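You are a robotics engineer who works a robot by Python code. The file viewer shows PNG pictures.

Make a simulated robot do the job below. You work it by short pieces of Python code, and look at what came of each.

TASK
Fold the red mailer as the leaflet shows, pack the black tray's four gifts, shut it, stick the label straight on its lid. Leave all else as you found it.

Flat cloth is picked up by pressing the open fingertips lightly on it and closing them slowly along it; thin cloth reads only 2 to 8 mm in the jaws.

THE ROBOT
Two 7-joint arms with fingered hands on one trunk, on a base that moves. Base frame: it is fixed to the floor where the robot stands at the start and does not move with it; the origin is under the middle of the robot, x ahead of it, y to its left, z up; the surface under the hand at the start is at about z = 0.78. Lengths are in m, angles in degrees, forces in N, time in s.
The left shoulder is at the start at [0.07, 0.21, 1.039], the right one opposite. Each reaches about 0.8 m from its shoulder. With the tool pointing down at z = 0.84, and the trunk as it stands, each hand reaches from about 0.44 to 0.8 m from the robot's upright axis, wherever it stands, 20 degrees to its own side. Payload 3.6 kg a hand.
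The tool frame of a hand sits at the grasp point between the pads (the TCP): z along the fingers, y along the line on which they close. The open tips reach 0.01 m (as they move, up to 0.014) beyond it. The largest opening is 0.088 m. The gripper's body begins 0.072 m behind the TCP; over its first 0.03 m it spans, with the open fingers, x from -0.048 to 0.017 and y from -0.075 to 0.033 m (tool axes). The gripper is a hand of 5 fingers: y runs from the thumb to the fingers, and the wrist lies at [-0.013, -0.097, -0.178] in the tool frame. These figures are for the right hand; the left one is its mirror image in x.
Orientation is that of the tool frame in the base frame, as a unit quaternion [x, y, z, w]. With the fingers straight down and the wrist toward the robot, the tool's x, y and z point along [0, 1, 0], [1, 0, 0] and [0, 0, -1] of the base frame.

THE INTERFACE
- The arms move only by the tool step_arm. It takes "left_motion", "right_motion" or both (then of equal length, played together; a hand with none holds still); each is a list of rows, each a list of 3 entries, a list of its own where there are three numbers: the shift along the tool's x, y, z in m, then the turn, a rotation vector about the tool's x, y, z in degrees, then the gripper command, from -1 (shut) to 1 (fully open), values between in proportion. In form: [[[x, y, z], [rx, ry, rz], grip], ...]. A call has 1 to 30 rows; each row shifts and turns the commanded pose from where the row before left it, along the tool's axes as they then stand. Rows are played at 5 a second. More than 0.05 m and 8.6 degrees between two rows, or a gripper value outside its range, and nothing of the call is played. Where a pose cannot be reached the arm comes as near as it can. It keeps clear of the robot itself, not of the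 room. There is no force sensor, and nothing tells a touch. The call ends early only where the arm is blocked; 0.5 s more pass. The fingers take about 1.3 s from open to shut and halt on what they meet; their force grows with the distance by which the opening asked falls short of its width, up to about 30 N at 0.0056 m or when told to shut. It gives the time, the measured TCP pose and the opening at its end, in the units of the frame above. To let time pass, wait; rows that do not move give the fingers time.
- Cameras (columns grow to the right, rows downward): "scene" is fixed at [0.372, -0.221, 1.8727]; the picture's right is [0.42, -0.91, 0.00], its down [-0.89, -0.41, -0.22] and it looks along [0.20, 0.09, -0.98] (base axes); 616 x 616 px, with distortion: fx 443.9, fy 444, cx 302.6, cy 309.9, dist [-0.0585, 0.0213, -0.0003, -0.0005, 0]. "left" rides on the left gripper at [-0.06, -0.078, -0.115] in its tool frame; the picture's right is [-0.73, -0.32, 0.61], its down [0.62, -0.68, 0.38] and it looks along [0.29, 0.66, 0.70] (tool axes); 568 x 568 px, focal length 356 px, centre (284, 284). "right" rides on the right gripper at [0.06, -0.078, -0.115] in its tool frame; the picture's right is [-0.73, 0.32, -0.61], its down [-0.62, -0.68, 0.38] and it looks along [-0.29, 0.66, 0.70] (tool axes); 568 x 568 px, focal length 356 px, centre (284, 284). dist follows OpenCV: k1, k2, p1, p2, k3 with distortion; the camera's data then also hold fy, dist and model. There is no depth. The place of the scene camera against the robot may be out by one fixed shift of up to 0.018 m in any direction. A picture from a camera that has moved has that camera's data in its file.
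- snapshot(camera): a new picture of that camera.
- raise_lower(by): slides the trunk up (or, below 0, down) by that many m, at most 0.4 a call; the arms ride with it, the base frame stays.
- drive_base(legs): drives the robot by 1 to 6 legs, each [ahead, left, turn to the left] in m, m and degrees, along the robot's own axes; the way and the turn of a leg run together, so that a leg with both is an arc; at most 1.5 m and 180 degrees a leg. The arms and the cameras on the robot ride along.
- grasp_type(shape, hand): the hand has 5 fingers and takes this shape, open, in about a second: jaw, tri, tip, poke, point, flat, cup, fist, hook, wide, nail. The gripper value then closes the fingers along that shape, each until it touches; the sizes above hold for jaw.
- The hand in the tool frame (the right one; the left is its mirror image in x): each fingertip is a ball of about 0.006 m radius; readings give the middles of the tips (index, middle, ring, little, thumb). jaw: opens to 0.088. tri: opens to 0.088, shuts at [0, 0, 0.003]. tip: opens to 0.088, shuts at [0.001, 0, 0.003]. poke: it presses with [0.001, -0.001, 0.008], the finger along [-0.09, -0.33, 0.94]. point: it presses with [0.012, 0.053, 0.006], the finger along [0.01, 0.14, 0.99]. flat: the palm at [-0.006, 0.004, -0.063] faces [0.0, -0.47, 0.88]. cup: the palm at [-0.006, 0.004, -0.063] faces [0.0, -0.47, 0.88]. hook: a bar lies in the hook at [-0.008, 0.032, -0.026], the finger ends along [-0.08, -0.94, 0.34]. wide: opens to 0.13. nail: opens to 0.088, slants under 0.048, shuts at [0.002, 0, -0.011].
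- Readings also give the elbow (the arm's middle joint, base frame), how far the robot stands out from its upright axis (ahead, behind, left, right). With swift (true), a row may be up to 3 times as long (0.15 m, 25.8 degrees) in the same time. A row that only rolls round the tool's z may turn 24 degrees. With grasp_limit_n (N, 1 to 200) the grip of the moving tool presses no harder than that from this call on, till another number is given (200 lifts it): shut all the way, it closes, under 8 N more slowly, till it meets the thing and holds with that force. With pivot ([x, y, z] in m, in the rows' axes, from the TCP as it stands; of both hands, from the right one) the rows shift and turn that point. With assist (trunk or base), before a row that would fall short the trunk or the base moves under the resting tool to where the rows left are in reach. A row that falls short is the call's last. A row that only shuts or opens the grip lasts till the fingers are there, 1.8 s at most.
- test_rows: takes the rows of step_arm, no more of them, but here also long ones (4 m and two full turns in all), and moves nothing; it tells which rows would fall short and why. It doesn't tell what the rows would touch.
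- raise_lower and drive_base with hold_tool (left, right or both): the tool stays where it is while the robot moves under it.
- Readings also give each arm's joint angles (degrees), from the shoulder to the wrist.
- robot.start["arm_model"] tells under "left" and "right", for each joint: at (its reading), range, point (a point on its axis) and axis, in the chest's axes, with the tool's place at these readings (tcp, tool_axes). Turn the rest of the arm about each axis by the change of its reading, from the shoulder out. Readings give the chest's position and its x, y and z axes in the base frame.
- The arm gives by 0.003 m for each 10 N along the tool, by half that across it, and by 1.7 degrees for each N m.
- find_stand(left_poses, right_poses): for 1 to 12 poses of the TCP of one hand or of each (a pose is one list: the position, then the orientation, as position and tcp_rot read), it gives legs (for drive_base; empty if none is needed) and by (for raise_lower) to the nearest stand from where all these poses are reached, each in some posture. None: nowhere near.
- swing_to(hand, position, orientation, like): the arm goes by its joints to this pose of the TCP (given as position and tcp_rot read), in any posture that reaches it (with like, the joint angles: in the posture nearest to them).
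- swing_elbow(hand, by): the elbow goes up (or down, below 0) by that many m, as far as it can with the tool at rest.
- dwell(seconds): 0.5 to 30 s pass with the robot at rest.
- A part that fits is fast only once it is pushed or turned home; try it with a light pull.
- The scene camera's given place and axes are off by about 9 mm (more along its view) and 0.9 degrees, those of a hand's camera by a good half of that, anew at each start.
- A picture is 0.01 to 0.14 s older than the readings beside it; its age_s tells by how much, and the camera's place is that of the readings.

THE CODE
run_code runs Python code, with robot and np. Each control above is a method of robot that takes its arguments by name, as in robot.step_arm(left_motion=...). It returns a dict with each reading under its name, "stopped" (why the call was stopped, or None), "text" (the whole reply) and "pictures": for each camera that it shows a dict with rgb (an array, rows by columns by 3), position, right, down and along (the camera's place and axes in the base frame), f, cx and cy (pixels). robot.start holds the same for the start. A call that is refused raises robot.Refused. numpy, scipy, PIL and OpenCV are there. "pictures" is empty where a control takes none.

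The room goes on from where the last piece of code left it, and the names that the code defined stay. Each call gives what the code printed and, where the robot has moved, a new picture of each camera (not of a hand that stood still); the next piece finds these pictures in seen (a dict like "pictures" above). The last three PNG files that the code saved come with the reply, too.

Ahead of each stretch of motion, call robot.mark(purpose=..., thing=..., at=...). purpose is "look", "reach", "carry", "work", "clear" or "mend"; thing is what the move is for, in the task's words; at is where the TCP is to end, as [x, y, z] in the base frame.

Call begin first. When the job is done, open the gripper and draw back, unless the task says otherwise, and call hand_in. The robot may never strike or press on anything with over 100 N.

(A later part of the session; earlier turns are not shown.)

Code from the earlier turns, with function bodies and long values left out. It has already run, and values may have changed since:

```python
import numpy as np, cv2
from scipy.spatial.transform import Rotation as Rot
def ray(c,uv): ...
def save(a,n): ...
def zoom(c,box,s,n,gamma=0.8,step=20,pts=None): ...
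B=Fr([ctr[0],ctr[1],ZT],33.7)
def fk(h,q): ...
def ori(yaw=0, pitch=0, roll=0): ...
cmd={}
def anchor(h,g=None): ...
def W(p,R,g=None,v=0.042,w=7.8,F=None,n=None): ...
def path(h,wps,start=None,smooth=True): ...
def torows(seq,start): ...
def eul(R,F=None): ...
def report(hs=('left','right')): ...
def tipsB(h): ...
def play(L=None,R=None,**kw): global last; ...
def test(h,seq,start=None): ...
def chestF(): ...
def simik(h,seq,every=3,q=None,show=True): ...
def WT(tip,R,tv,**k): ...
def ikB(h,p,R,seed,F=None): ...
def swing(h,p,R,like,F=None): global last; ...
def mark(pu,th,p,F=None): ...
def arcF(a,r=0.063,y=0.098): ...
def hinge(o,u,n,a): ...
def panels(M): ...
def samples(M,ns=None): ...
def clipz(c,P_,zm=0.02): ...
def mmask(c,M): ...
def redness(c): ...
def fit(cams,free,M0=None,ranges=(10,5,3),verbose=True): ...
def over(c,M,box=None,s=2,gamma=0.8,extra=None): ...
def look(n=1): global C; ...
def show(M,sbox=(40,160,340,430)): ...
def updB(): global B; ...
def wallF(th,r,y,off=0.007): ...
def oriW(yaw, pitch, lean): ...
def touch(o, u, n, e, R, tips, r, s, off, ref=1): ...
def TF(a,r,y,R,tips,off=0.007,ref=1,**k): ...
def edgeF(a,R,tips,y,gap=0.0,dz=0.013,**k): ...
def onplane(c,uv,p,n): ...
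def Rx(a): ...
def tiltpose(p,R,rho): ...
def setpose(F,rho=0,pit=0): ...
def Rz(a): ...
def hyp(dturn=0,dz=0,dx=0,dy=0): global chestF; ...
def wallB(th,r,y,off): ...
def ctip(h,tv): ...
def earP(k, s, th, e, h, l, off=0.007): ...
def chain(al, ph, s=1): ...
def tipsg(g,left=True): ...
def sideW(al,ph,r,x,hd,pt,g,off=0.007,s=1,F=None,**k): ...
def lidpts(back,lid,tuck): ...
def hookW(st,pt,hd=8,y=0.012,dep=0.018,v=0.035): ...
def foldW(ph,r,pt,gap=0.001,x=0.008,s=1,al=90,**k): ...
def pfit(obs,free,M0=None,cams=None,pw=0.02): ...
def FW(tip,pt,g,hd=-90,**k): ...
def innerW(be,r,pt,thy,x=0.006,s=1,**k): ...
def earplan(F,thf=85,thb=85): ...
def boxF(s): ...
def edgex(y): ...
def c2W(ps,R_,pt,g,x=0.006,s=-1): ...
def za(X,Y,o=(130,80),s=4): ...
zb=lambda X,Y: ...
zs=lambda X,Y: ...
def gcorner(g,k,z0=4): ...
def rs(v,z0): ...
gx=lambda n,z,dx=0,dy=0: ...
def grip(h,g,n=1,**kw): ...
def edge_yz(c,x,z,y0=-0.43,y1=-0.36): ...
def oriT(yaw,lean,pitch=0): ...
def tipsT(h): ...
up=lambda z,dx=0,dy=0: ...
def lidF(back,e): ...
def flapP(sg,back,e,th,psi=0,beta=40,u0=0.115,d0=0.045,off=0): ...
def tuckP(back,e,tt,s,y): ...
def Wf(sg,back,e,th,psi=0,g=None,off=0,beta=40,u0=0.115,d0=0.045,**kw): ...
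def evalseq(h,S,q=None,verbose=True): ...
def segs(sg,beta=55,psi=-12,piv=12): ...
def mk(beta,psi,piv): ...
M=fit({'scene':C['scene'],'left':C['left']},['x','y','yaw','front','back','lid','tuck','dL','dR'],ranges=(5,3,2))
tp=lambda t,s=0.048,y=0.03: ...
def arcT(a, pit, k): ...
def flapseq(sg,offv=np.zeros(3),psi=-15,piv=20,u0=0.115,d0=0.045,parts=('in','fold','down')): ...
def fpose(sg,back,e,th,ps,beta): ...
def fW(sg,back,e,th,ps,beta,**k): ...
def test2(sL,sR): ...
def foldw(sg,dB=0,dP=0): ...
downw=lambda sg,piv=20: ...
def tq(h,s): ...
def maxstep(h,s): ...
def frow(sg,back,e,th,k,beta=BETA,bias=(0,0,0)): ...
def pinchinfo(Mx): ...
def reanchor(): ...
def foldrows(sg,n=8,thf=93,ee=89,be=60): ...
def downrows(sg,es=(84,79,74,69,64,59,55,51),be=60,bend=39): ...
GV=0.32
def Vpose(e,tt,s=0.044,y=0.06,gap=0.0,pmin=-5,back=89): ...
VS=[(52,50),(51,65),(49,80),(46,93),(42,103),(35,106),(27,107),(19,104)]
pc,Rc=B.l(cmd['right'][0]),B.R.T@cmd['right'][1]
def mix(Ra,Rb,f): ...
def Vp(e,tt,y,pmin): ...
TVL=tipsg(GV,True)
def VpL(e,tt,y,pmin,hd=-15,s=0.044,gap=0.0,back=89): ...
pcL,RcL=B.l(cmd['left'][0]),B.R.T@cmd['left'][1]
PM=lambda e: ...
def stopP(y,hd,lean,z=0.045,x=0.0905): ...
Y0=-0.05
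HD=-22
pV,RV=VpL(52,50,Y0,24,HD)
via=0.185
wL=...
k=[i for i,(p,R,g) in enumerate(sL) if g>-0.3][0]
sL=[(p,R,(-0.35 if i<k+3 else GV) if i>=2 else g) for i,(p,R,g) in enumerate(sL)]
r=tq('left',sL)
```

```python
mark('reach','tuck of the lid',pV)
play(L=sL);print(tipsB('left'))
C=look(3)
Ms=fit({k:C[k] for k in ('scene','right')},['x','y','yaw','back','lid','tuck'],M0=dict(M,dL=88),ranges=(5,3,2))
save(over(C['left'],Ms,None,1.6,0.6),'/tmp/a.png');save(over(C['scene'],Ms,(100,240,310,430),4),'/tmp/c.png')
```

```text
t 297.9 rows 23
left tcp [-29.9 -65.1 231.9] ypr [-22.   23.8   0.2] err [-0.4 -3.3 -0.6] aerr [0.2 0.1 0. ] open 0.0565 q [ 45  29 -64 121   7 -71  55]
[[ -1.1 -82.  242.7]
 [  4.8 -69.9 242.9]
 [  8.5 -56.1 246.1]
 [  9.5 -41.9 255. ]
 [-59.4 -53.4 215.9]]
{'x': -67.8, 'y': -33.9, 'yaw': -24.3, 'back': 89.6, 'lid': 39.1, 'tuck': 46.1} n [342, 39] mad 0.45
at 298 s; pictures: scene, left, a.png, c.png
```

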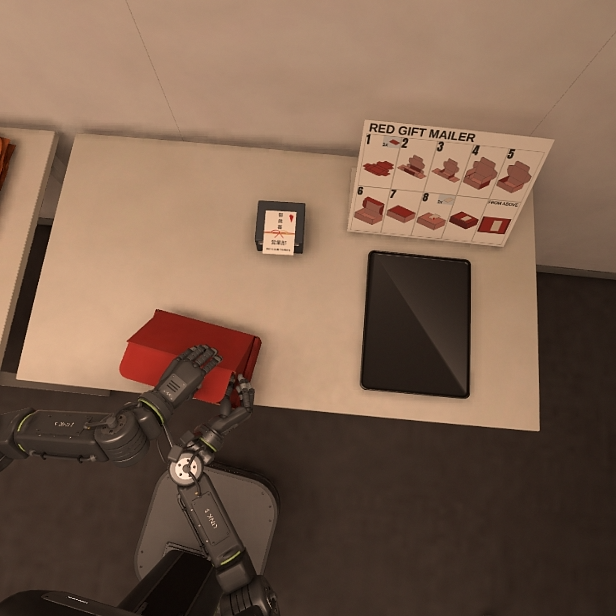

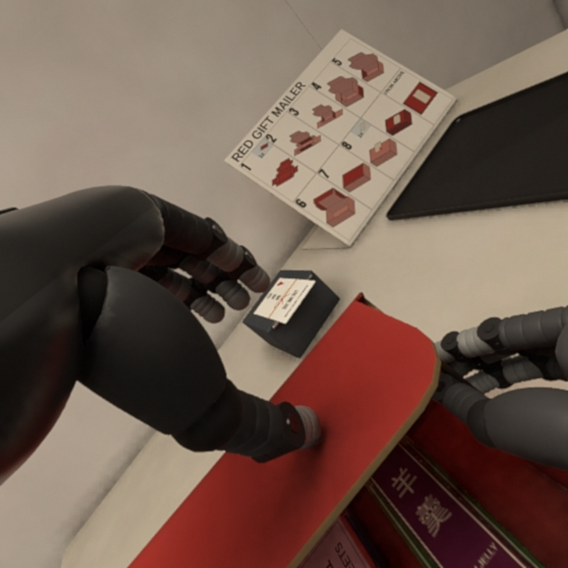

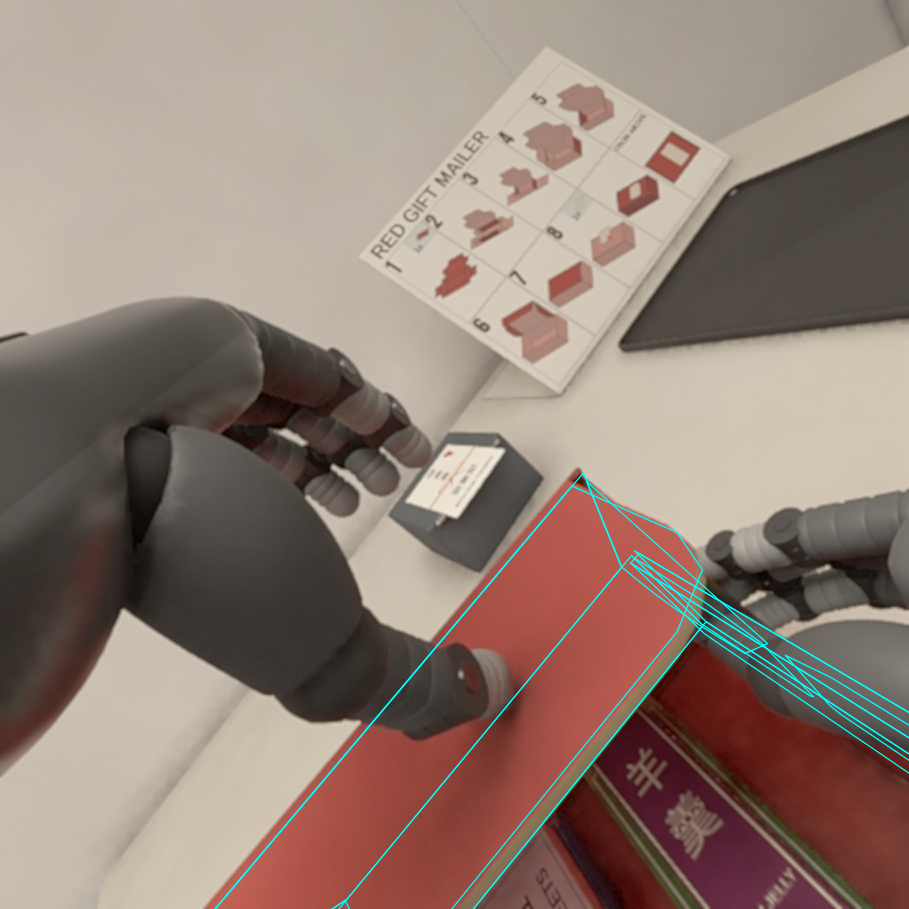

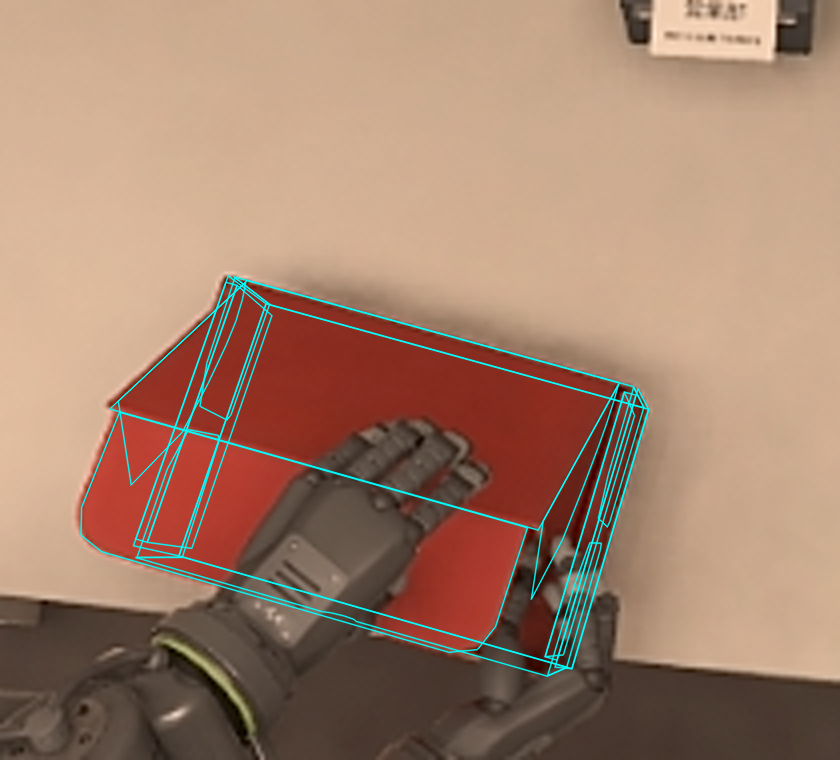

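```python
M.update(Ms);M['tuck']=48;updB()
pc,Rc=B.l(cmd['right'][0]),B.R.T@cmd['right'][1]
pS,RS=stopP(-0.068,85,14,0.062,0.0935)
print(pS,ikB('right',pS,RS,np.array([70,25,-90,40,110,-40,-50.])),'cam',((pS+RS@[0.06,-0.078,-0.115])*1000).round())
for R1,R2 in ((ori(-25,35,20),ori(30,10,5)),(ori(-35,30,5),ori(25,5,0)),(ori(-10,45,25),ori(35,15,8))):
    wR=[W(pc+[0,-0.001,0],Rc,g=-0.35,n=3),W(pc-Rc[:,2]*0.05+[0,-0.006,0.002],Rc,v=0.025),W([-0.05,-0.225,0.14],R1,w=8.3),W([0.06,-0.235,0.115],R2,w=8.3),W([0.128,-0.16,0.085],oriT(70,12),w=8.3),W(pS+[0.014,-0.012,0.004],RS),W(pS,RS,v=0.012)]
    sR=path('right',wR);print(len(sR),tq('right',sR[:30])[:150].replace('\n',' '));simik('right',sR,5)
```

```text
[ 0.0971 -0.0744  0.066 ] (array([ 62.3125,   8.8485, -77.5678,  39.4381,  99.374 , -44.5225, -75.8342]), np.float64(0.0), np.float64(0.0), 32, array([-191., -295.,  331.])) cam [   5. -147.  161.]
31 every row is in reach right fingertips at the last pose, as now bent (base frame): [[0.499, -0.025, 0.845], [0.513, -0.023, 0.85], [0.526, -0.021, 0.8
0 [ -2.  -2. -37.  97. -75. -61. 164.] e0.0 a0.0 m8 elb [-453. -249.  162.] wr [-220.  -71.  168.]
5 [-14.  -1. -33. 110. -76. -56. 153.] e0.0 a0.0 m19 elb [-515. -260.  165.] wr [-269. -103.  183.]
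10 [-11.  11. -28. 119. -57. -58. 106.] e0.0 a0.0 m22 elb [-501. -326.  166.] wr [-254. -175.  208.]
15 [ -1.  24. -26. 119. -25. -55.  64.] e0.0 a0.0 m24 elb [-446. -390.  182.] wr [-205. -233.  236.]
20 [ 34.  43. -48.  95.  40. -41.  23.] e0.0 a0.0 m40 elb [-315. -471.  282.] wr [ -69. -312.  267.]
25 [ 55.  25. -60.  55.  84. -44. -50.] e0.0 a0.0 m36 elb [-221. -384.  315.] wr [  49. -286.  259.]
30 [ 58.   7. -64.  39.  86. -49. -76.] e0.0 a0.0 m30 elb [-199. -289.  317.] wr [  58. -172.  240.]
min margin 8.0 bad 0
32 every row is in reach right fingertips at the last pose, as now bent (base frame): [[0.512, -0.039, 0.85], [0.527, -0.038, 0.854], [0.539, -0.037, 0.8
0 [ -2.  -2. -37.  97. -75. -61. 164.] e0.0 a0.0 m8 elb [-453. -249.  162.] wr [-220.  -71.  168.]
5 [-13.  -0. -34. 111. -74. -58. 150.] e0.0 a0.0 m21 elb [-512. -261.  164.] wr [-268. -102.  187.]
10 [-12.   0. -26. 119. -59. -63.  95.] e0.0 a0.0 m17 elb [-502. -267.  163.] wr [-244. -147.  229.]
15 [ -5.  -3. -19. 117. -48. -65.  47.] e0.0 a0.0 m16 elb [-464. -252.  162.] wr [-199. -166.  252.]
20 [ 16.  15. -15. 103.  12. -66.   9.] e0.0 a0.0 m15 elb [-358. -352.  189.] wr [ -93. -267.  278.]
25 [ 41.  21. -31.  67.  54. -57. -38.] e0.0 a0.0 m24 elb [-256. -370.  262.] wr [  26. -291.  268.]
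30 [ 55.   2. -44.  34.  70. -56. -81.] e0.0 a0.0 m24 elb [-204. -268.  308.] wr [  67. -178.  242.]
31 [ 53.   4. -46.  39.  69. -56. -77.] e0.0 a0.0 m25 elb [-209. -275.  300.] wr [  58. -172.  240.]
min margin 8.0 bad 0
30 every row is in reach right fingertips at the last pose, as now bent (base frame): [[0.49, -0.021, 0.843], [0.504, -0.019, 0.848], [0.517, -0.017, 0.8
0 [ -2.  -2. -37.  97. -75. -61. 164.] e0.0 a0.0 m8 elb [-453. -249.  162.] wr [-220.  -71.  168.]
5 [-14.  -0. -33. 110. -78. -55. 155.] e0.0 a0.0 m17 elb [-517. -261.  165.] wr [-270. -105.  178.]
10 [-12.  20. -31. 117. -65. -50. 120.] e0.0 a0.0 m26 elb [-502. -368.  176.] wr [-264. -199.  180.]
15 [  3.  41. -36. 116. -29. -39.  86.] e0.0 a0.0 m28 elb [-428. -467.  227.] wr [-206. -276.  211.]
20 [  73.   50. -104.   87.   60.   -9.   31.] e0.0 a0.0 m42 elb [-256. -492.  396.] wr [ -48. -341.  256.]
25 [  82.   17. -131.   46.   -8.   27.   90.] e0.0 a0.0 m16 elb [-171. -342.  410.] wr [  66. -267.  255.]
29 [  74.    8. -115.   39.  -37.   34.   94.] e0.0 a0.0 m30 elb [-174. -289.  375.] wr [  58. -172.  240.]
min margin 7.3 bad 0
at 298 s; pictures: scene
```

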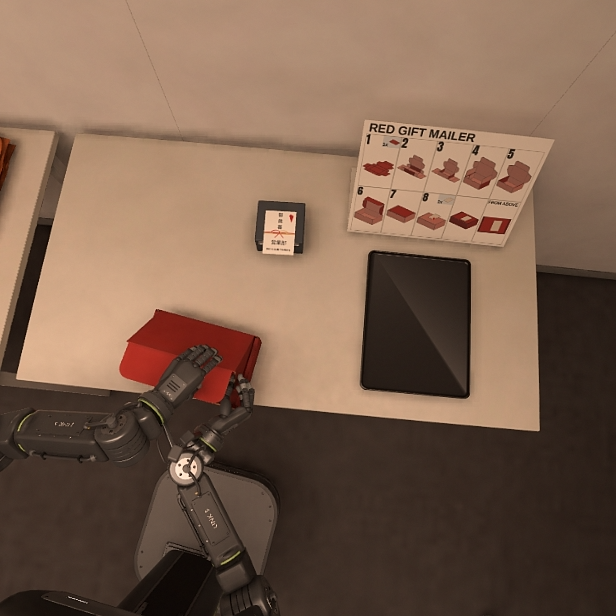

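```python
def boxpts(Mx):
    out=[]
    for k,P_ in panels(Mx).items():
        c=P_.mean(0)
        for i in range(len(P_)):
            a,b=P_[i],P_[(i+1)%len(P_)]
            for s in np.linspace(0,1,25):
                for t in np.linspace(0,1,12): out.append(c+(a+(b-a)*s-c)*t)
    return np.array(out)
from scipy.spatial import cKDTree
def clear(h,seq,Mx):
    tr=cKDTree(boxpts(Mx));mx=np.array([-1,1,1]) if h=='left' else np.ones(3)
    for i,(p,R,g) in enumerate(seq):
        tips=tr.query(p+tipsg(g,h=='left')@R.T)[0].min()
        body=tr.query(p+(np.array([[0.02,0.03,-0.05],[-0.048,0.03,-0.05],[0.017,-0.07,-0.08],[-0.048,-0.07,-0.08],[0.0,-0.05,-0.04],[0.01,0.045,-0.03],[-0.04,0.045,-0.03]])*mx)@R.T)[0].min()
        cam=tr.query(p+R@(np.array([0.06,-0.078,-0.115])*mx))[0];wr=tr.query(p+R@(np.array([-0.013,-0.097,-0.178])*mx))[0]
        print(i,(B.l(p)*1000).round(),'tips %d body %d cam %d wrist %d'%(tips*1000,body*1000,cam*1000,wr*1000))
pS=pS+[0.001,-0.008,0]
R1,R2=ori(-25,35,20),ori(30,10,5)
wR=[W(pc+[0,-0.001,0],Rc,g=-0.35,n=3),W(pc-Rc[:,2]*0.05+[0,-0.006,0.002],Rc,v=0.025),W([-0.05,-0.225,0.14],R1,w=8.4),W([0.06,-0.245,0.115],R2,w=8.4),W([0.128,-0.17,0.085],oriT(70,12),w=8.4),W(pS+[0.014,-0.012,0.004],RS),W(pS,RS,v=0.012)]
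sR=path('right',wR);clear('right',sR,M)
```

```text
0 [ -25. -115.  136.] tips 9 body 33 cam 58 wrist 139
1 [ -25. -115.  136.] tips 13 body 34 cam 58 wrist 139
2 [ -25. -116.  136.] tips 16 body 34 cam 58 wrist 139
3 [ -45. -122.  141.] tips 11 body 44 cam 79 wrist 158
4 [ -71. -133.  147.] tips 28 body 57 cam 106 wrist 183
5 [ -73. -146.  147.] tips 33 body 63 cam 105 wrist 184
6 [ -73. -159.  147.] tips 40 body 68 cam 103 wrist 185
7 [ -72. -173.  146.] tips 51 body 75 cam 101 wrist 186
8 [ -70. -187.  145.] tips 63 body 84 cam 98 wrist 187
9 [ -67. -200.  144.] tips 75 body 92 cam 95 wrist 187
10 [ -63. -211.  143.] tips 87 body 96 cam 90 wrist 186
11 [ -58. -219.  142.] tips 95 body 98 cam 85 wrist 182
12 [ -52. -224.  141.] tips 99 body 99 cam 78 wrist 176
13 [ -45. -226.  139.] tips 102 body 103 cam 79 wrist 176
14 [ -34. -228.  137.] tips 105 body 109 cam 83 wrist 180
15 [ -21. -231.  134.] tips 109 body 109 cam 87 wrist 184
16 [  -6. -234.  131.] tips 113 body 109 cam 93 wrist 189
17 [  10. -236.  128.] tips 115 body 111 cam 101 wrist 197
18 [  27. -239.  124.] tips 115 body 113 cam 111 wrist 205
19 [  42. -242.  120.] tips 114 body 115 cam 123 wrist 216
20 [  56. -244.  116.] tips 112 body 117 cam 136 wrist 226
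21 [  69. -244.  112.] tips 108 body 115 cam 142 wrist 229
22 [  84. -237.  107.] tips 98 body 103 cam 142 wrist 225
23 [ 101. -222.  101.] tips 85 body 89 cam 137 wrist 216
24 [ 115. -203.   95.] tips 71 body 75 cam 128 wrist 204
25 [ 125. -181.   88.] tips 59 body 63 cam 116 wrist 189
26 [ 127. -150.   81.] tips 46 body 49 cam 96 wrist 168
27 [ 117. -105.   72.] tips 32 body 31 cam 59 wrist 132
28 [107. -88.  68.] tips 21 body 18 cam 46 wrist 116
29 [ 98. -82.  66.] tips 13 body 10 cam 40 wrist 106
at 298 s; pictures: none, as the robot has not moved
```

```python
pS=pS+[-0.004,0,0]
wR[-2]=W(pS+[0.016,-0.012,0.004],RS);wR[-1]=W(pS,RS,v=0.012)
sR=path('right',wR);print(len(sR))
mark('reach','back wall of the red mailer',pS)
play(R=sR);print(tipsB('right'))
C=look(3)
Ms=fit(C,['x','y','yaw','back','lid','tuck'],M0=dict(M,dL=87,dR=87),ranges=(8,5,3,2))
save(over(C['left'],Ms,None,1.6,0.6),'/tmp/a.png');save(over(C['right'],Ms,None,1.6,0.6),'/tmp/b.png');save(over(C['scene'],Ms,(100,240,310,430),4),'/tmp/c.png')
```

```text
30
t 306.2 rows 30
right tcp [ 94.2 -83.8  65.3] ypr [ 84.7   1.3 -14. ] err [ 0.1 -1.4 -0.7] aerr [ 0.1 -0.  -0.2] open 0.0262 q [ 60  12 -72  44  93 -46 -73]
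[[  92.1  -63.    61.4]
 [ 105.4  -64.4   64.8]
 [ 119.5  -65.2   71.9]
 [ 128.2  -65.8   84.2]
 [  94.3 -105.    62.3]]
{'x': -70.1, 'y': -34.1, 'yaw': -24.3, 'back': 87.9, 'lid': 38.5, 'tuck': 49.5} n [231, 70, 38] mad 0.78
at 306 s; pictures: scene, right, a.png, b.png, c.png
```

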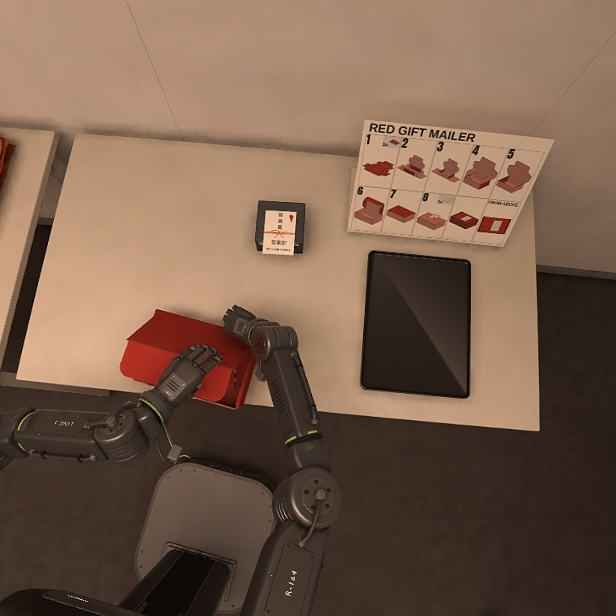

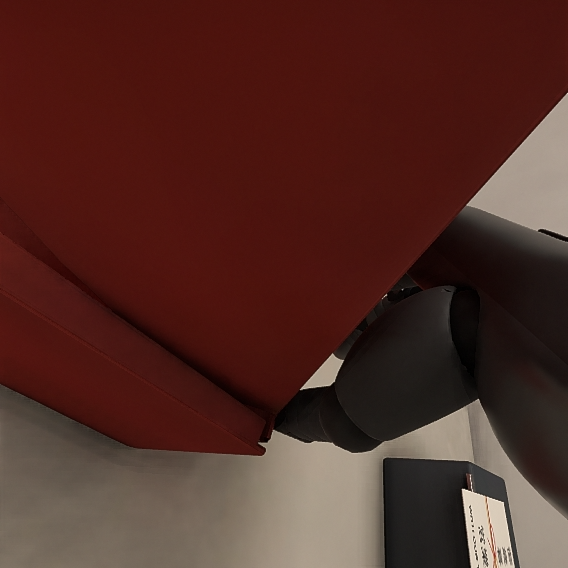

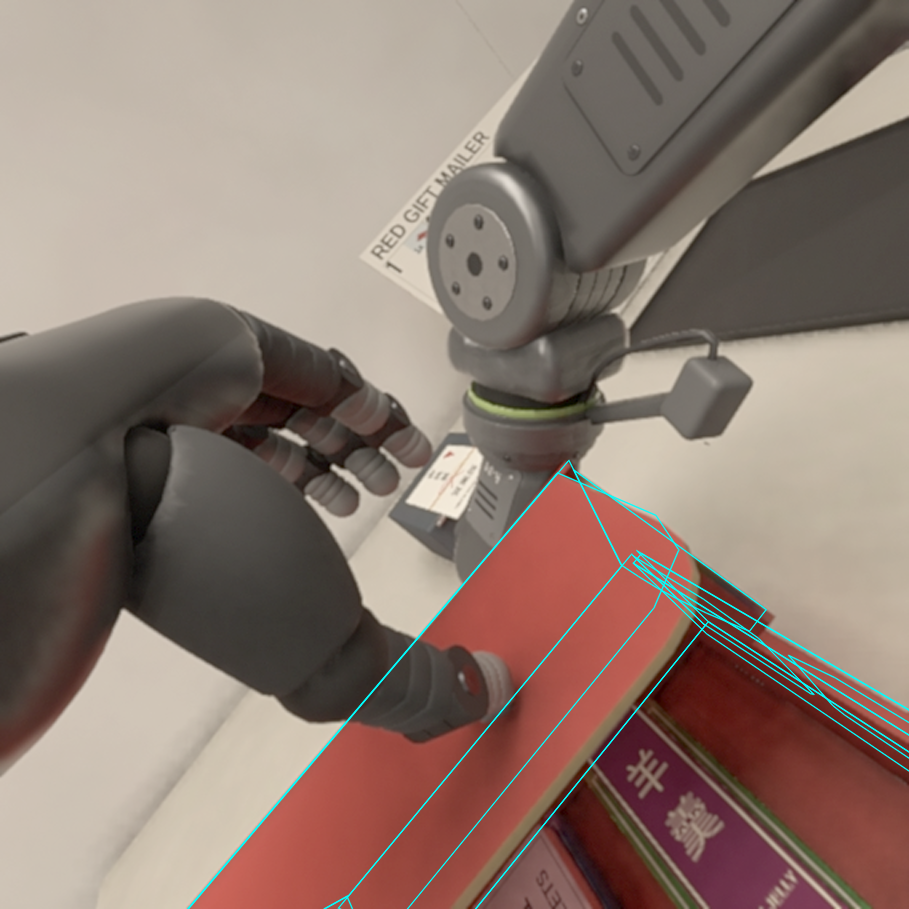

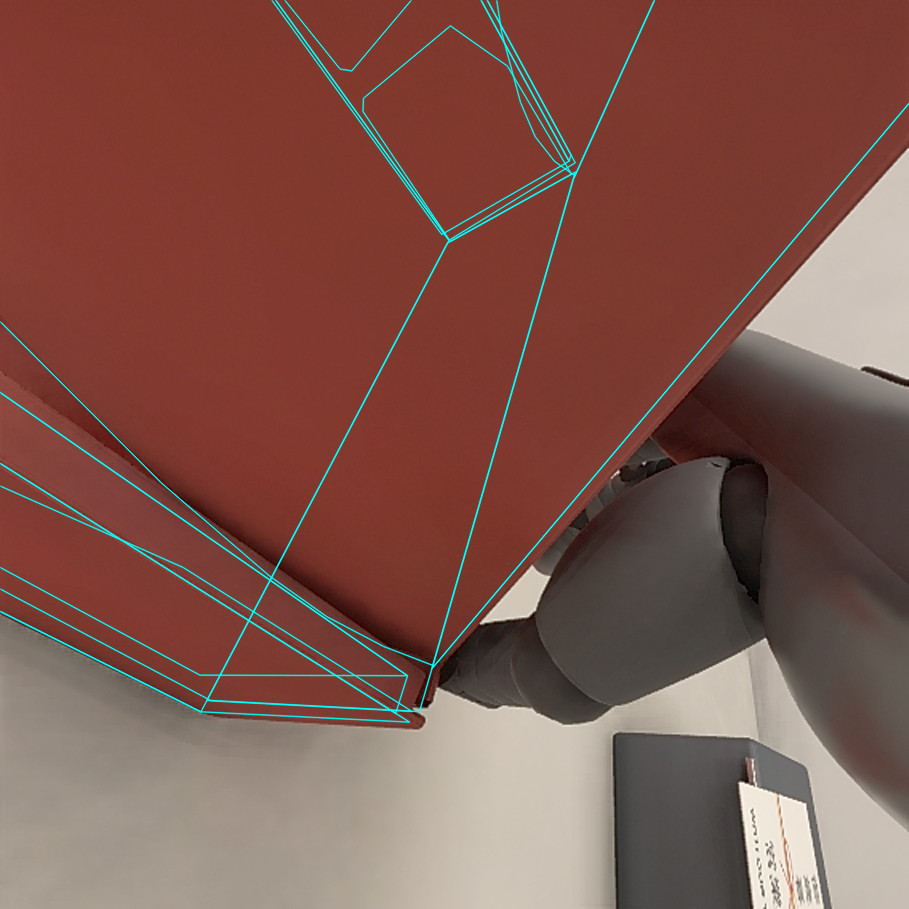

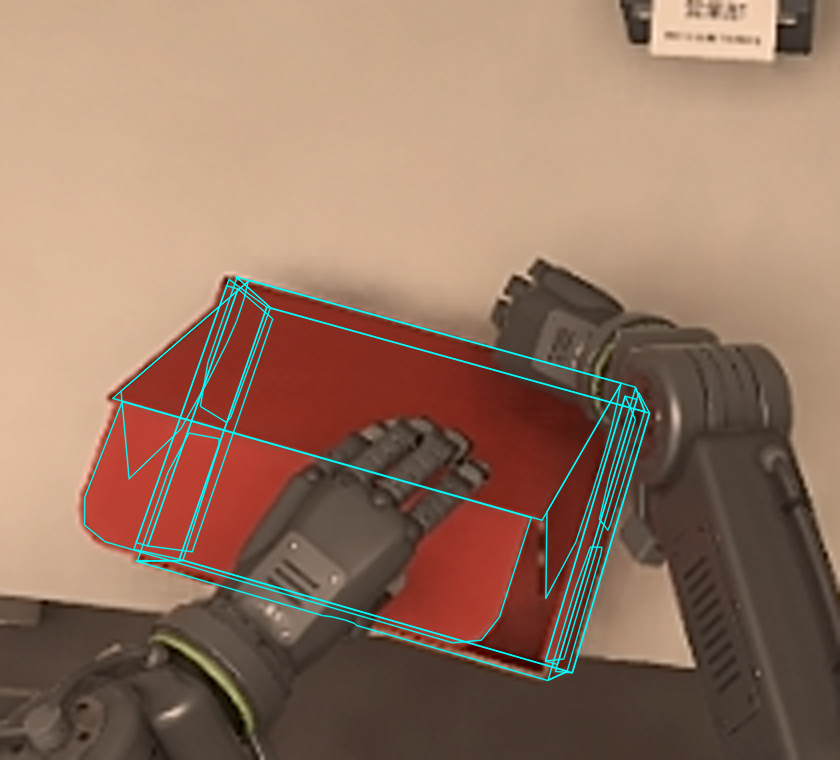

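```python
from scipy.optimize import brentq
def VpL(e,tt,y=Y0,pmin=0,hd=HD,s=0.044,gap=0.0,back=89):
    H,u,n=lidF(back,e);t=np.radians(tt);d=u*np.cos(t)+n*np.sin(t);m=u*np.sin(t)-n*np.cos(t)
    th=H+0.160*u+s*d+0.0075*m+[0,y,0]
    def f(pit):
        R=ori(hd,pit);tp_=th+(TVL[:4]-TVL[4])@R.T;return ((tp_-H)@(-n)).min()-0.0075-gap
    pit=max(brentq(f,-40,60),pmin);R=ori(hd,pit);return th-R@TVL[4],R,pit,th
VS=[(53,52,24,0),(52,65,21,0),(50,79,17,0),(47,91,14,0),(43,101,10,0.002),(39,106,0,0.001)]
wV=[]
for e,tt,pm,gp in VS:
    p,R,pit,th=VpL(e,tt,pmin=pm,gap=gp);wV.append(W(p,R,v=0.012));print(e,tt,(p*1000).round(),round(pit),(th*1000).round(),(lidpts(89,180-89-e,tt)[2]*1000).round())
sV=path('left',wV);r=tq('left',sV);print(len(sV),r[:150]);simik('left',sV,4)
if 'every row' in r[:20]:
    mark('work','tuck of the lid',B.l(sV[-1][0]))
    play(L=sV);print(tipsB('left'));print(tipsB('right'))
    C=look(3)
    Ms=fit(C,['x','y','yaw','back','lid','tuck'],M0=dict(M,dL=87,dR=87,lid=52,tuck=104),ranges=(8,5,3,2))
    save(over(C['left'],Ms,None,1.6,0.6),'/tmp/a.png');save(over(C['right'],Ms,None,1.6,0.6),'/tmp/b.png');save(over(C['scene'],Ms,(100,240,310,430),4),'/tmp/c.png')
```

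```text
53 52 [-27. -62. 228.] 24 [-57. -50. 213.] [-82. 206.]
52 65 [-30. -62. 214.] 21 [-60. -50. 200.] [-82. 188.]
50 79 [-31. -62. 196.] 17 [-62. -50. 184.] [-80. 166.]
47 91 [-31. -63. 179.] 14 [-63. -50. 168.] [-75. 146.]
43 101 [-32. -63. 163.] 15 [-63. -50. 152.] [-70. 128.]
39 106 [-34. -63. 151.] 16 [-65. -50. 140.] [-68. 114.]
8 every row is in reach
left fingertips at the last pose, as now bent (base frame): [[0.397, -0.05, 0.939], [0.4, -0.036, 0.938], [0.402, -0.022, 0.942]
0 [ 45.  31. -64. 120.   8. -69.  55.] e0.0 a0.0 m11 elb [-268.  277.  282.] wr [-171.    9.  350.]
4 [ 49.  30. -70. 115.  15. -69.  57.] e0.0 a0.0 m11 elb [-256.  273.  293.] wr [-155.    1.  330.]
7 [ 46.  31. -73. 113.   8. -64.  60.] e0.0 a0.0 m16 elb [-268.  275.  281.] wr [-162.    3.  294.]
min margin 11.5 bad 0
t 308.4 rows 8
left tcp [-34.9 -64.4 150.1] ypr [-21.9  16.1   0.2] err [-0.8 -1.9 -1.2] aerr [0.3 0.3 0.1] open 0.059 q [ 41  28 -68 112   7 -66  54]
[[ -5.  -81.6 156.4]
 [  0.9 -69.5 156.4]
 [  5.  -55.9 159.8]
 [  7.1 -42.1 169.3]
 [-67.7 -50.9 137.9]]
[[  91.6  -63.4   61.7]
 [ 104.9  -64.9   65.1]
 [ 119.   -65.6   72.2]
 [ 127.8  -66.2   84.5]
 [  92.  -105.    63.5]]
{'x': -72.1, 'y': -33.0, 'yaw': -24.5, 'back': 86.0, 'lid': 56.1, 'tuck': 90.7} n [216, 81, 107] mad 0.53
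at 309 s; pictures: scene, left, a.png, b.png, c.png
```

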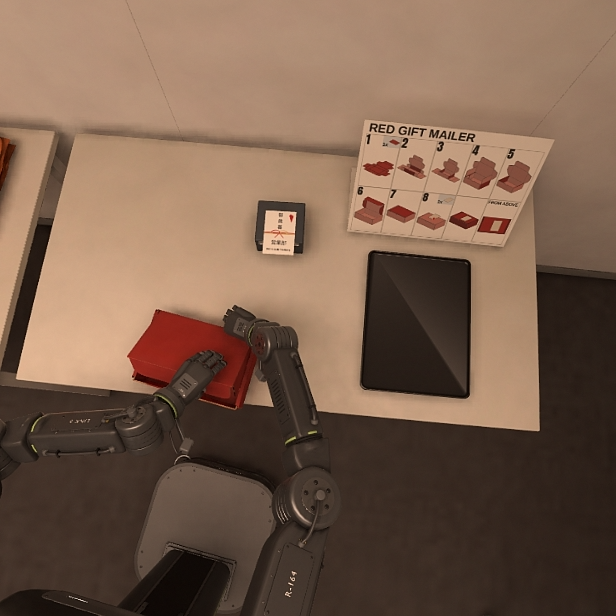

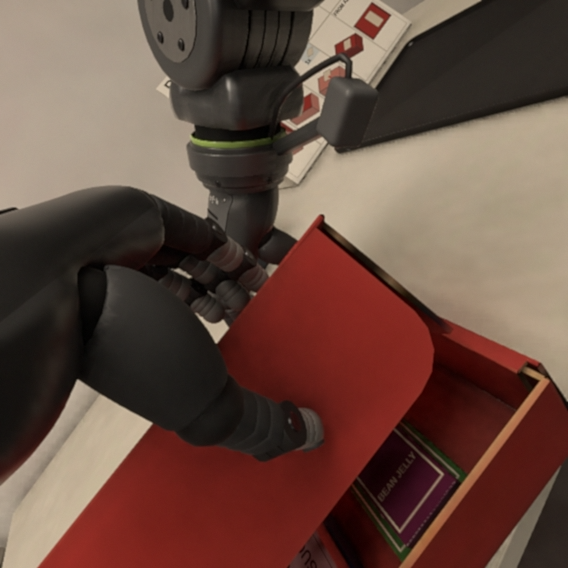

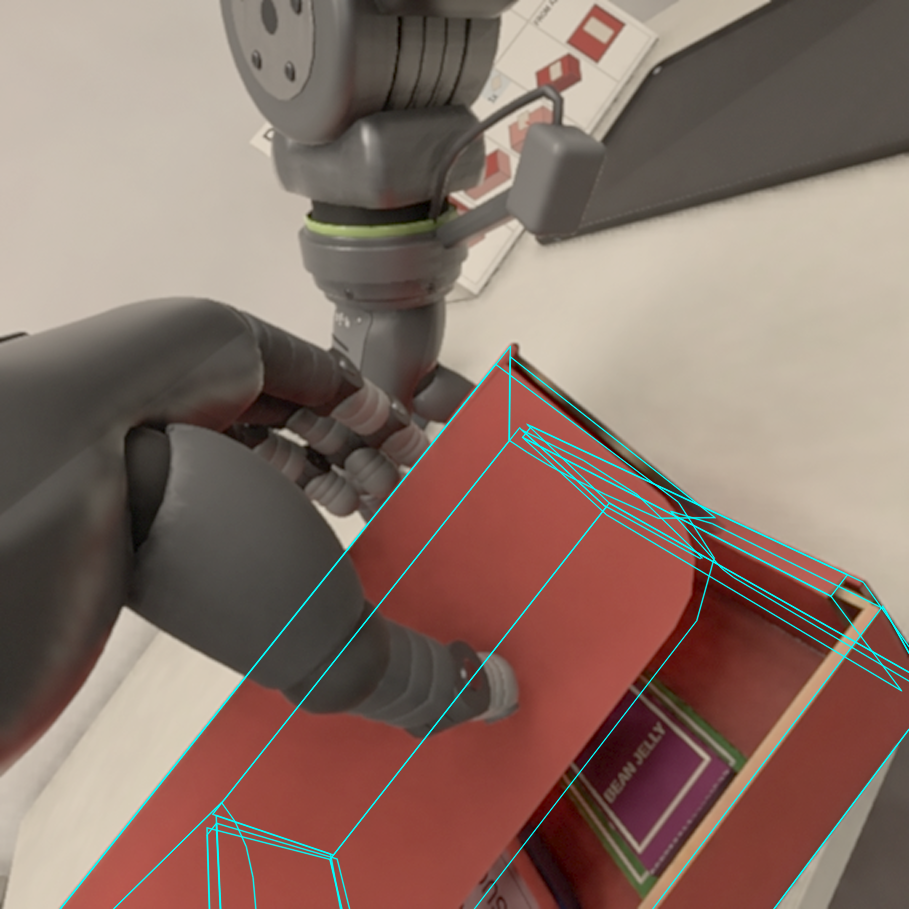

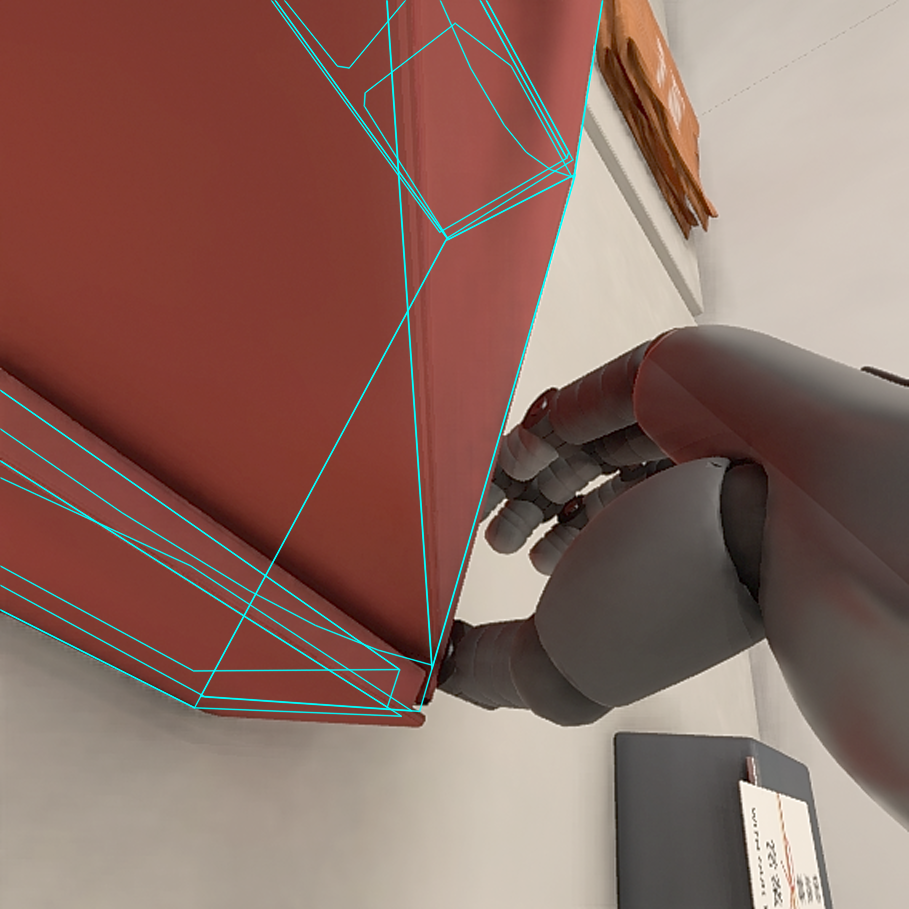

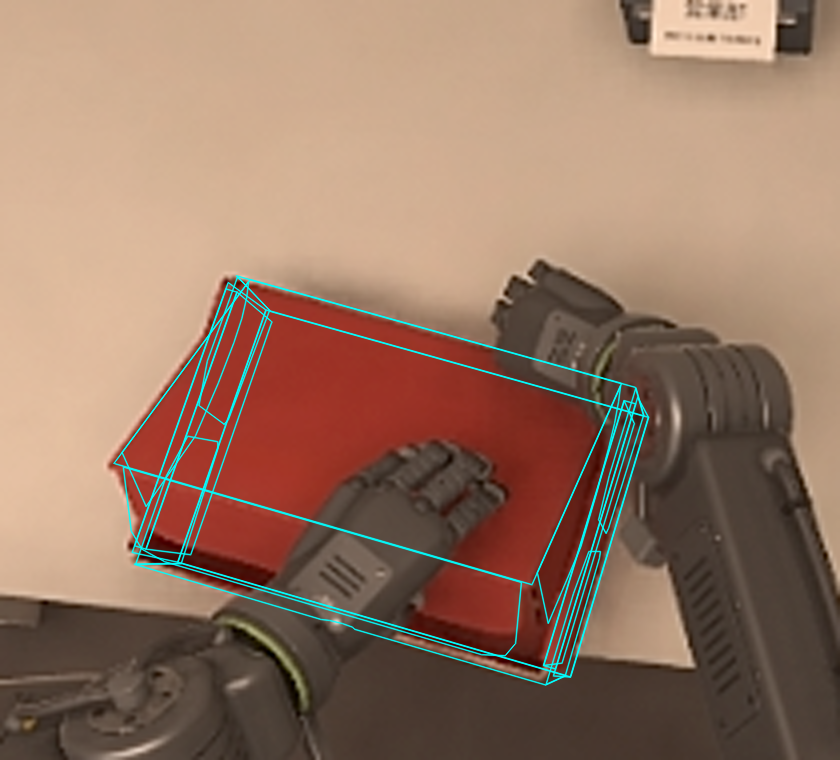

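```python
zoom(C['left'],(270,200,568,568),3,'/tmp/a.png',gamma=0.5,step=20)
zoom(C['scene'],(120,350,260,420),8,'/tmp/b.png',gamma=0.5,step=10)
def linexz(obs):
    A=[];b=[]
    for c,uvs in obs:
        for uv in uvs:
            o,d=ray(c,uv);o=B.l(o);d=B.R.T@d;nn=np.array([d[2],-d[0]]);nn/=np.linalg.norm(nn);A.append(nn);b.append(nn@o[[0,2]])
    A=np.array(A);b=np.array(b);x=np.linalg.lstsq(A,b,rcond=None)[0];return (x*1000).round(1),((A@x-b)*1000).round(1)
```

```text
at 309 s; pictures: a.png, b.png
```

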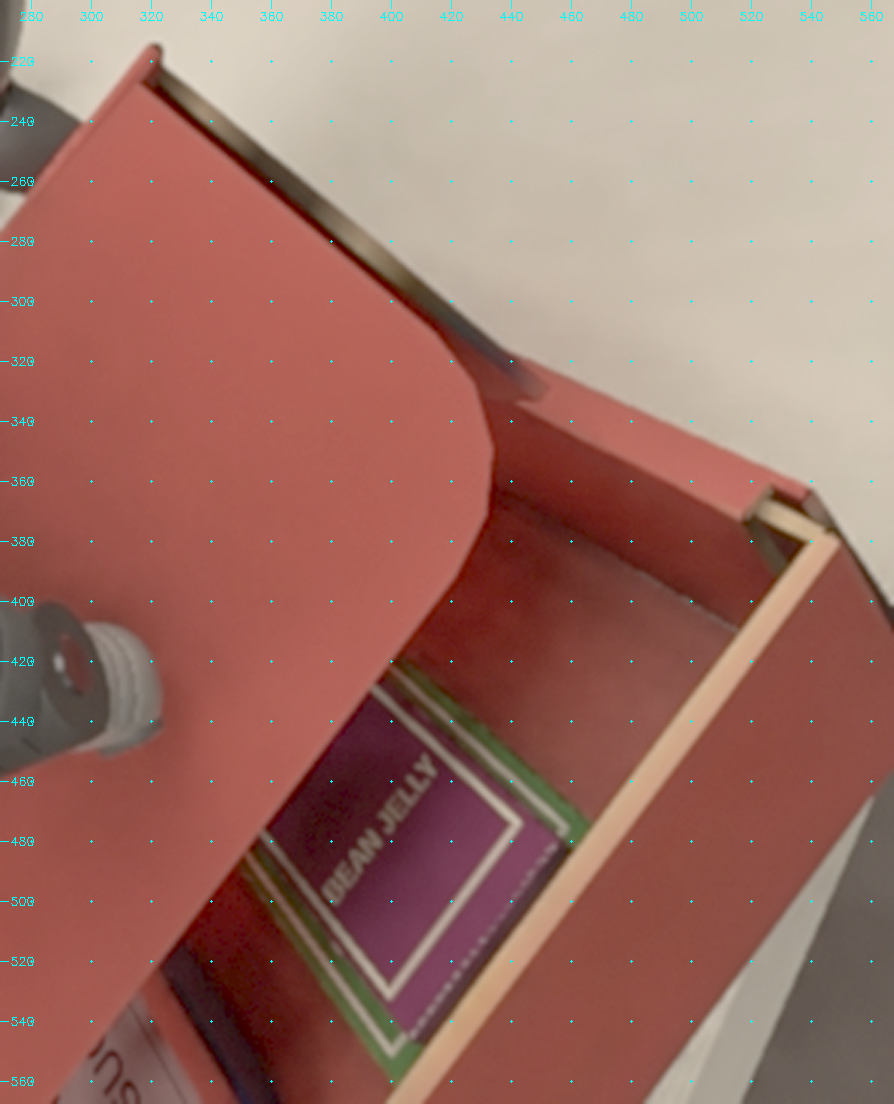

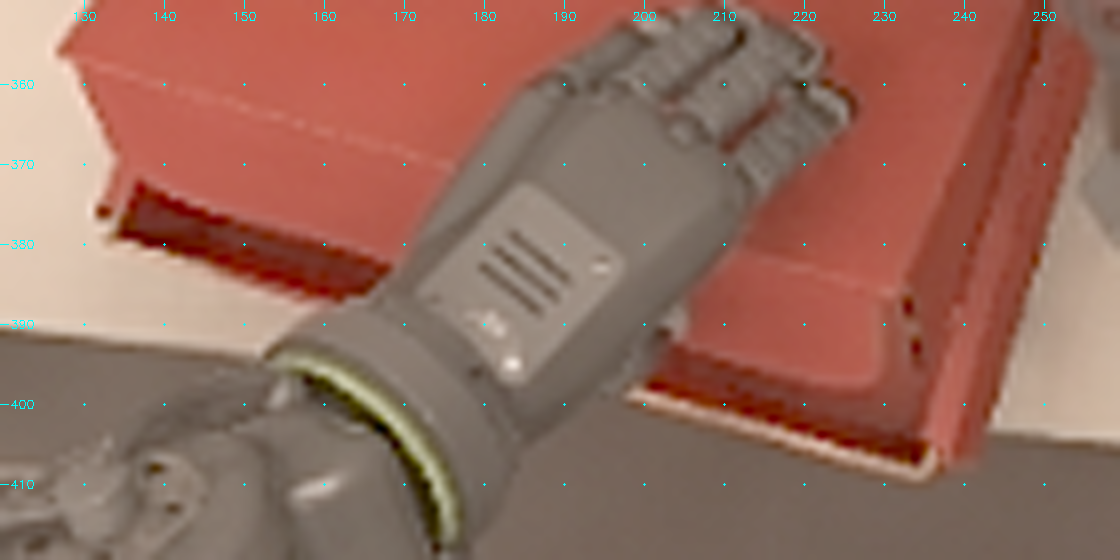

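```python
zl=lambda X,Y:za(X,Y,(270,200),3);zc=lambda X,Y:za(X,Y,(120,350),8)
print('edge',linexz([(C['left'],[zl(400,660),zl(165,965),zl(60,1100)]),(C['scene'],[zc(200,207),zc(390,263),zc(690,346),zc(800,380)])]))
print('crease',linexz([(C['left'],[zl(140,82),zl(30,225)]),(C['scene'],[zc(120,65),zc(440,163),zc(780,258),zc(890,290)])]))
print('wall mid',linexz([(C['left'],[zl(810,560),zl(600,835),zl(410,1090)]),(C['scene'],[zc(130,243),zc(640,398),zc(900,473)])]))
```

```text
edge (array([-73.3, 105.1]), array([-0.1, -0. ,  0.1, -0. , -0.3,  0.5, -0.2]))
crease (array([-44.2, 172.4]), array([ 0.2, -0.2,  1. , -0.5, -0.1, -0.3]))
wall mid (array([-90.2,  73.9]), array([-0.1,  0.1, -0. ,  1.3, -0.6, -0.7]))
at 309 s; pictures: none, as the robot has not moved
```

```python
Hh=np.array([0.0835,0,0.076]);p0,R0_=B.l(cmd['left'][0]),B.R.T@cmd['left'][1]
Ry=lambda a:Rot.from_euler('y',-a,degrees=True).as_matrix()
wV=[W(Hh+Ry(a)@(p0-Hh),Ry(a)@R0_,v=0.01) for a in (6,12,17)]
sV=path('left',wV);print([(B.l(p+R@TVL[4])*1000).round() for p,R,g in sV]);r=tq('left',sV);print(r[:100])
if 'every row' in r[:20]:
    mark('work','lid of the red mailer',B.l(sV[-1][0]))
    play(L=sV);print(tipsB('left'))
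    C=look(2);zoom(C['scene'],(110,290,280,430),6,'/tmp/b.png',gamma=0.6,step=10)
```

```text
[array([-69., -50., 131.]), array([-72., -50., 122.]), array([-74., -50., 112.]), array([-76., -50., 103.]), array([-77., -50.,  93.])]
every row is in reach
left fingertips at the last pose, as now bent (base frame): [[0.377, -0.053, 0
t 310.5 rows 5
left tcp [-53.1 -63.8 112.8] ypr [-21.4  32.    6.2] err [-2.1 -1.3 -0.8] aerr [ 0.1  0.3 -0.2] open 0.0577 q [ 28  29 -70 111 -27 -55  64]
[[-26.4 -81.2 127.6]
 [-20.7 -69.1 129.3]
 [-17.7 -55.5 133.7]
 [-18.3 -41.7 143.3]
 [-79.4 -50.1  92.3]]
at 311 s; pictures: scene, left, b.png
```

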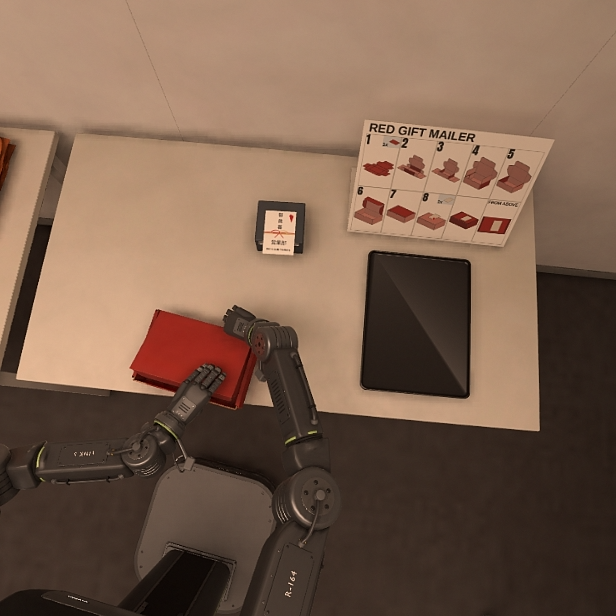

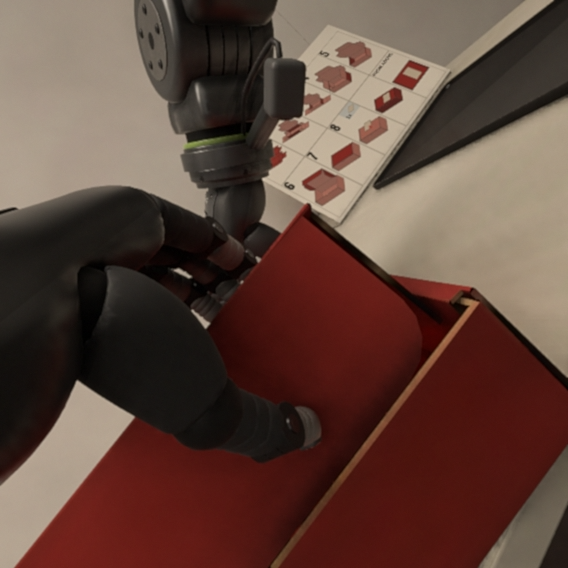

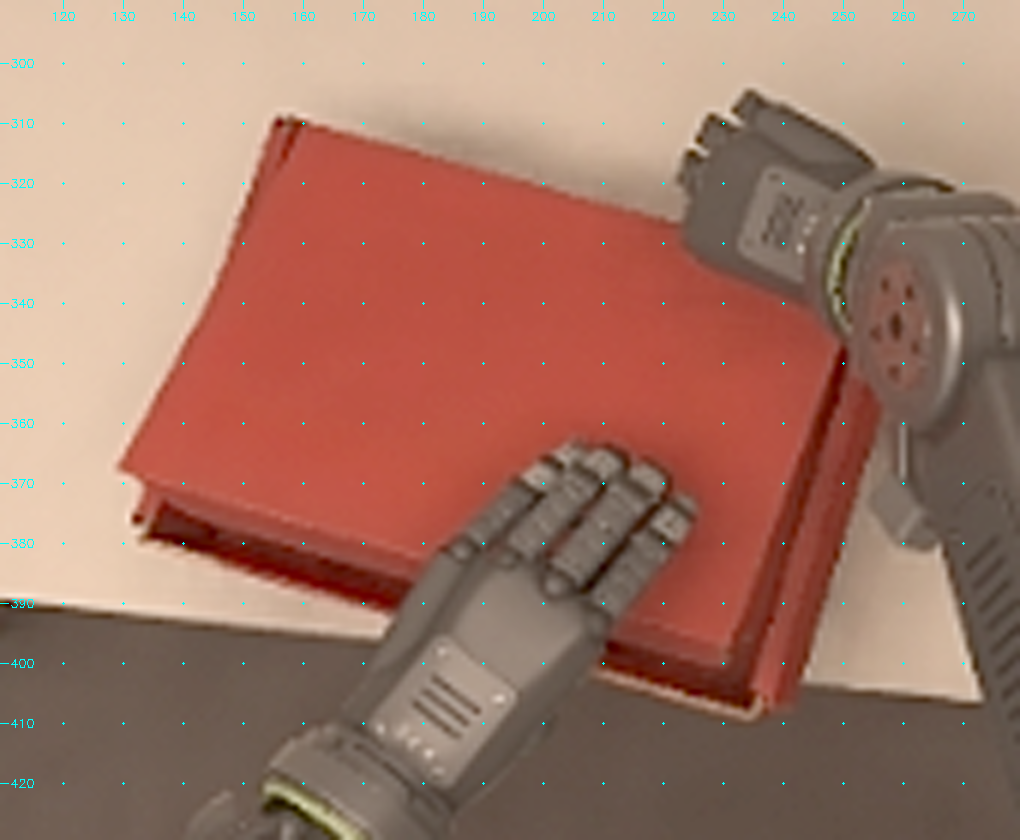

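```python
ti=TVL[0];t0=B.l(cmd['left'][0])+B.R.T@cmd['left'][1]@ti;rad=np.linalg.norm((t0-Hh)[[0,2]]);a0=np.degrees(np.arctan2(t0[2]-Hh[2],Hh[0]-t0[0]));print(t0,rad,a0)
def tipA(a,y=None): return np.array([Hh[0]-rad*np.cos(np.radians(a)),t0[1] if y is None else y,Hh[2]+rad*np.sin(np.radians(a))])
for hd,pe in ((-22,-7),(-35,-7)):
    wV=[WT(tipA(17),ori((hd-22)/2,12,2),ti,v=0.012),WT(tipA(9),ori(hd,0),ti,v=0.012),WT(tipA(2.2),ori(hd,pe),ti,v=0.008)]
    sV=path('left',wV);print([(B.l(p+R@TVL[4])*1000).round()[[0,2]].tolist() for p,R,g in sV]);r=tq('left',sV);print(len(sV),r[:140]);simik('left',sV,100)
```

```text
[-0.0251 -0.0798  0.1294] 0.12103402419405138 26.15538455431548
[[-84.0, 96.0], [-89.0, 97.0], [-94.0, 98.0], [-98.0, 97.0], [-99.0, 94.0], [-100.0, 90.0]]
6 every row is in reach
left fingertips at the last pose, as now bent (base frame): [[0.364, -0.055, 0.86], [0.367, -0.041, 0.86], [0.371, -0.
0 [ 30.  29. -69. 112. -15. -59.  59.] e0.0 a0.0 m22 elb [-324.  268.  232.] wr [-206.    0.  232.]
5 [ 49.  25. -77. 101.  30. -72.  52.] e0.0 a0.0 m8 elb [-248.  245.  286.] wr [-131.  -23.  275.]
min margin 8.9 bad 0
[[-83.0, 96.0], [-87.0, 97.0], [-90.0, 98.0], [-90.0, 97.0], [-91.0, 95.0], [-91.0, 90.0]]
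6 every row is in reach
left fingertips at the last pose, as now bent (base frame): [[0.364, -0.055, 0.861], [0.37, -0.042, 0.86], [0.377, -0.
0 [ 31.  30. -70. 112. -14. -56.  59.] e0.0 a0.0 m24 elb [-321.  274.  237.] wr [-203.    6.  233.]
5 [ 53.  27. -79. 100.  38. -64.  38.] e0.0 a0.0 m17 elb [-244.  259.  300.] wr [-116.   -3.  275.]
min margin 17.2 bad 0
at 311 s; pictures: scene
```

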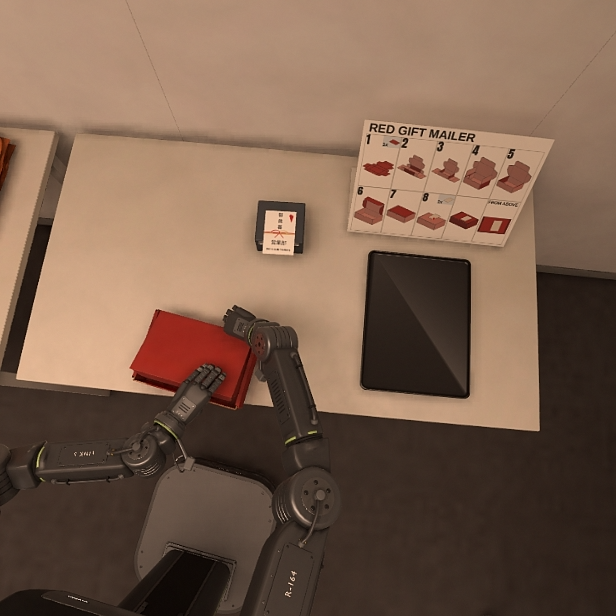

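```python
hd,pe=-24,-7
wV=[WT(tipA(17),ori(-23,12,2),ti,v=0.012),WT(tipA(9),ori(hd,0),ti,v=0.012),WT(tipA(2.4),ori(hd,pe),ti,v=0.006)]
sV=path('left',wV)
mark('work','lid of the red mailer',B.l(sV[-1][0]))
play(L=sV);print(tipsB('left'))
C=look(2);zoom(C['scene'],(110,290,280,430),6,'/tmp/b.png',gamma=0.6,step=10)
save(over(C['right'],None,None,1.6,0.6),'/tmp/a.png')
```

```text
t 312.3 rows 6
left tcp [-66.3 -62.9  88.6] ypr [-24.   -7.    0.3] err [-0.  -1.5  1. ] aerr [ 0.3 -0.1  0. ] open 0.0572 q [ 44  23 -70 102  27 -75  46]
[[-37.  -80.2  81.1]
 [-32.1 -67.3  81.5]
 [-25.1 -56.2  84.4]
 [-18.9 -44.2  94.3]
 [-98.  -49.   90.7]]
at 312 s; pictures: scene, left, b.png, a.png
```

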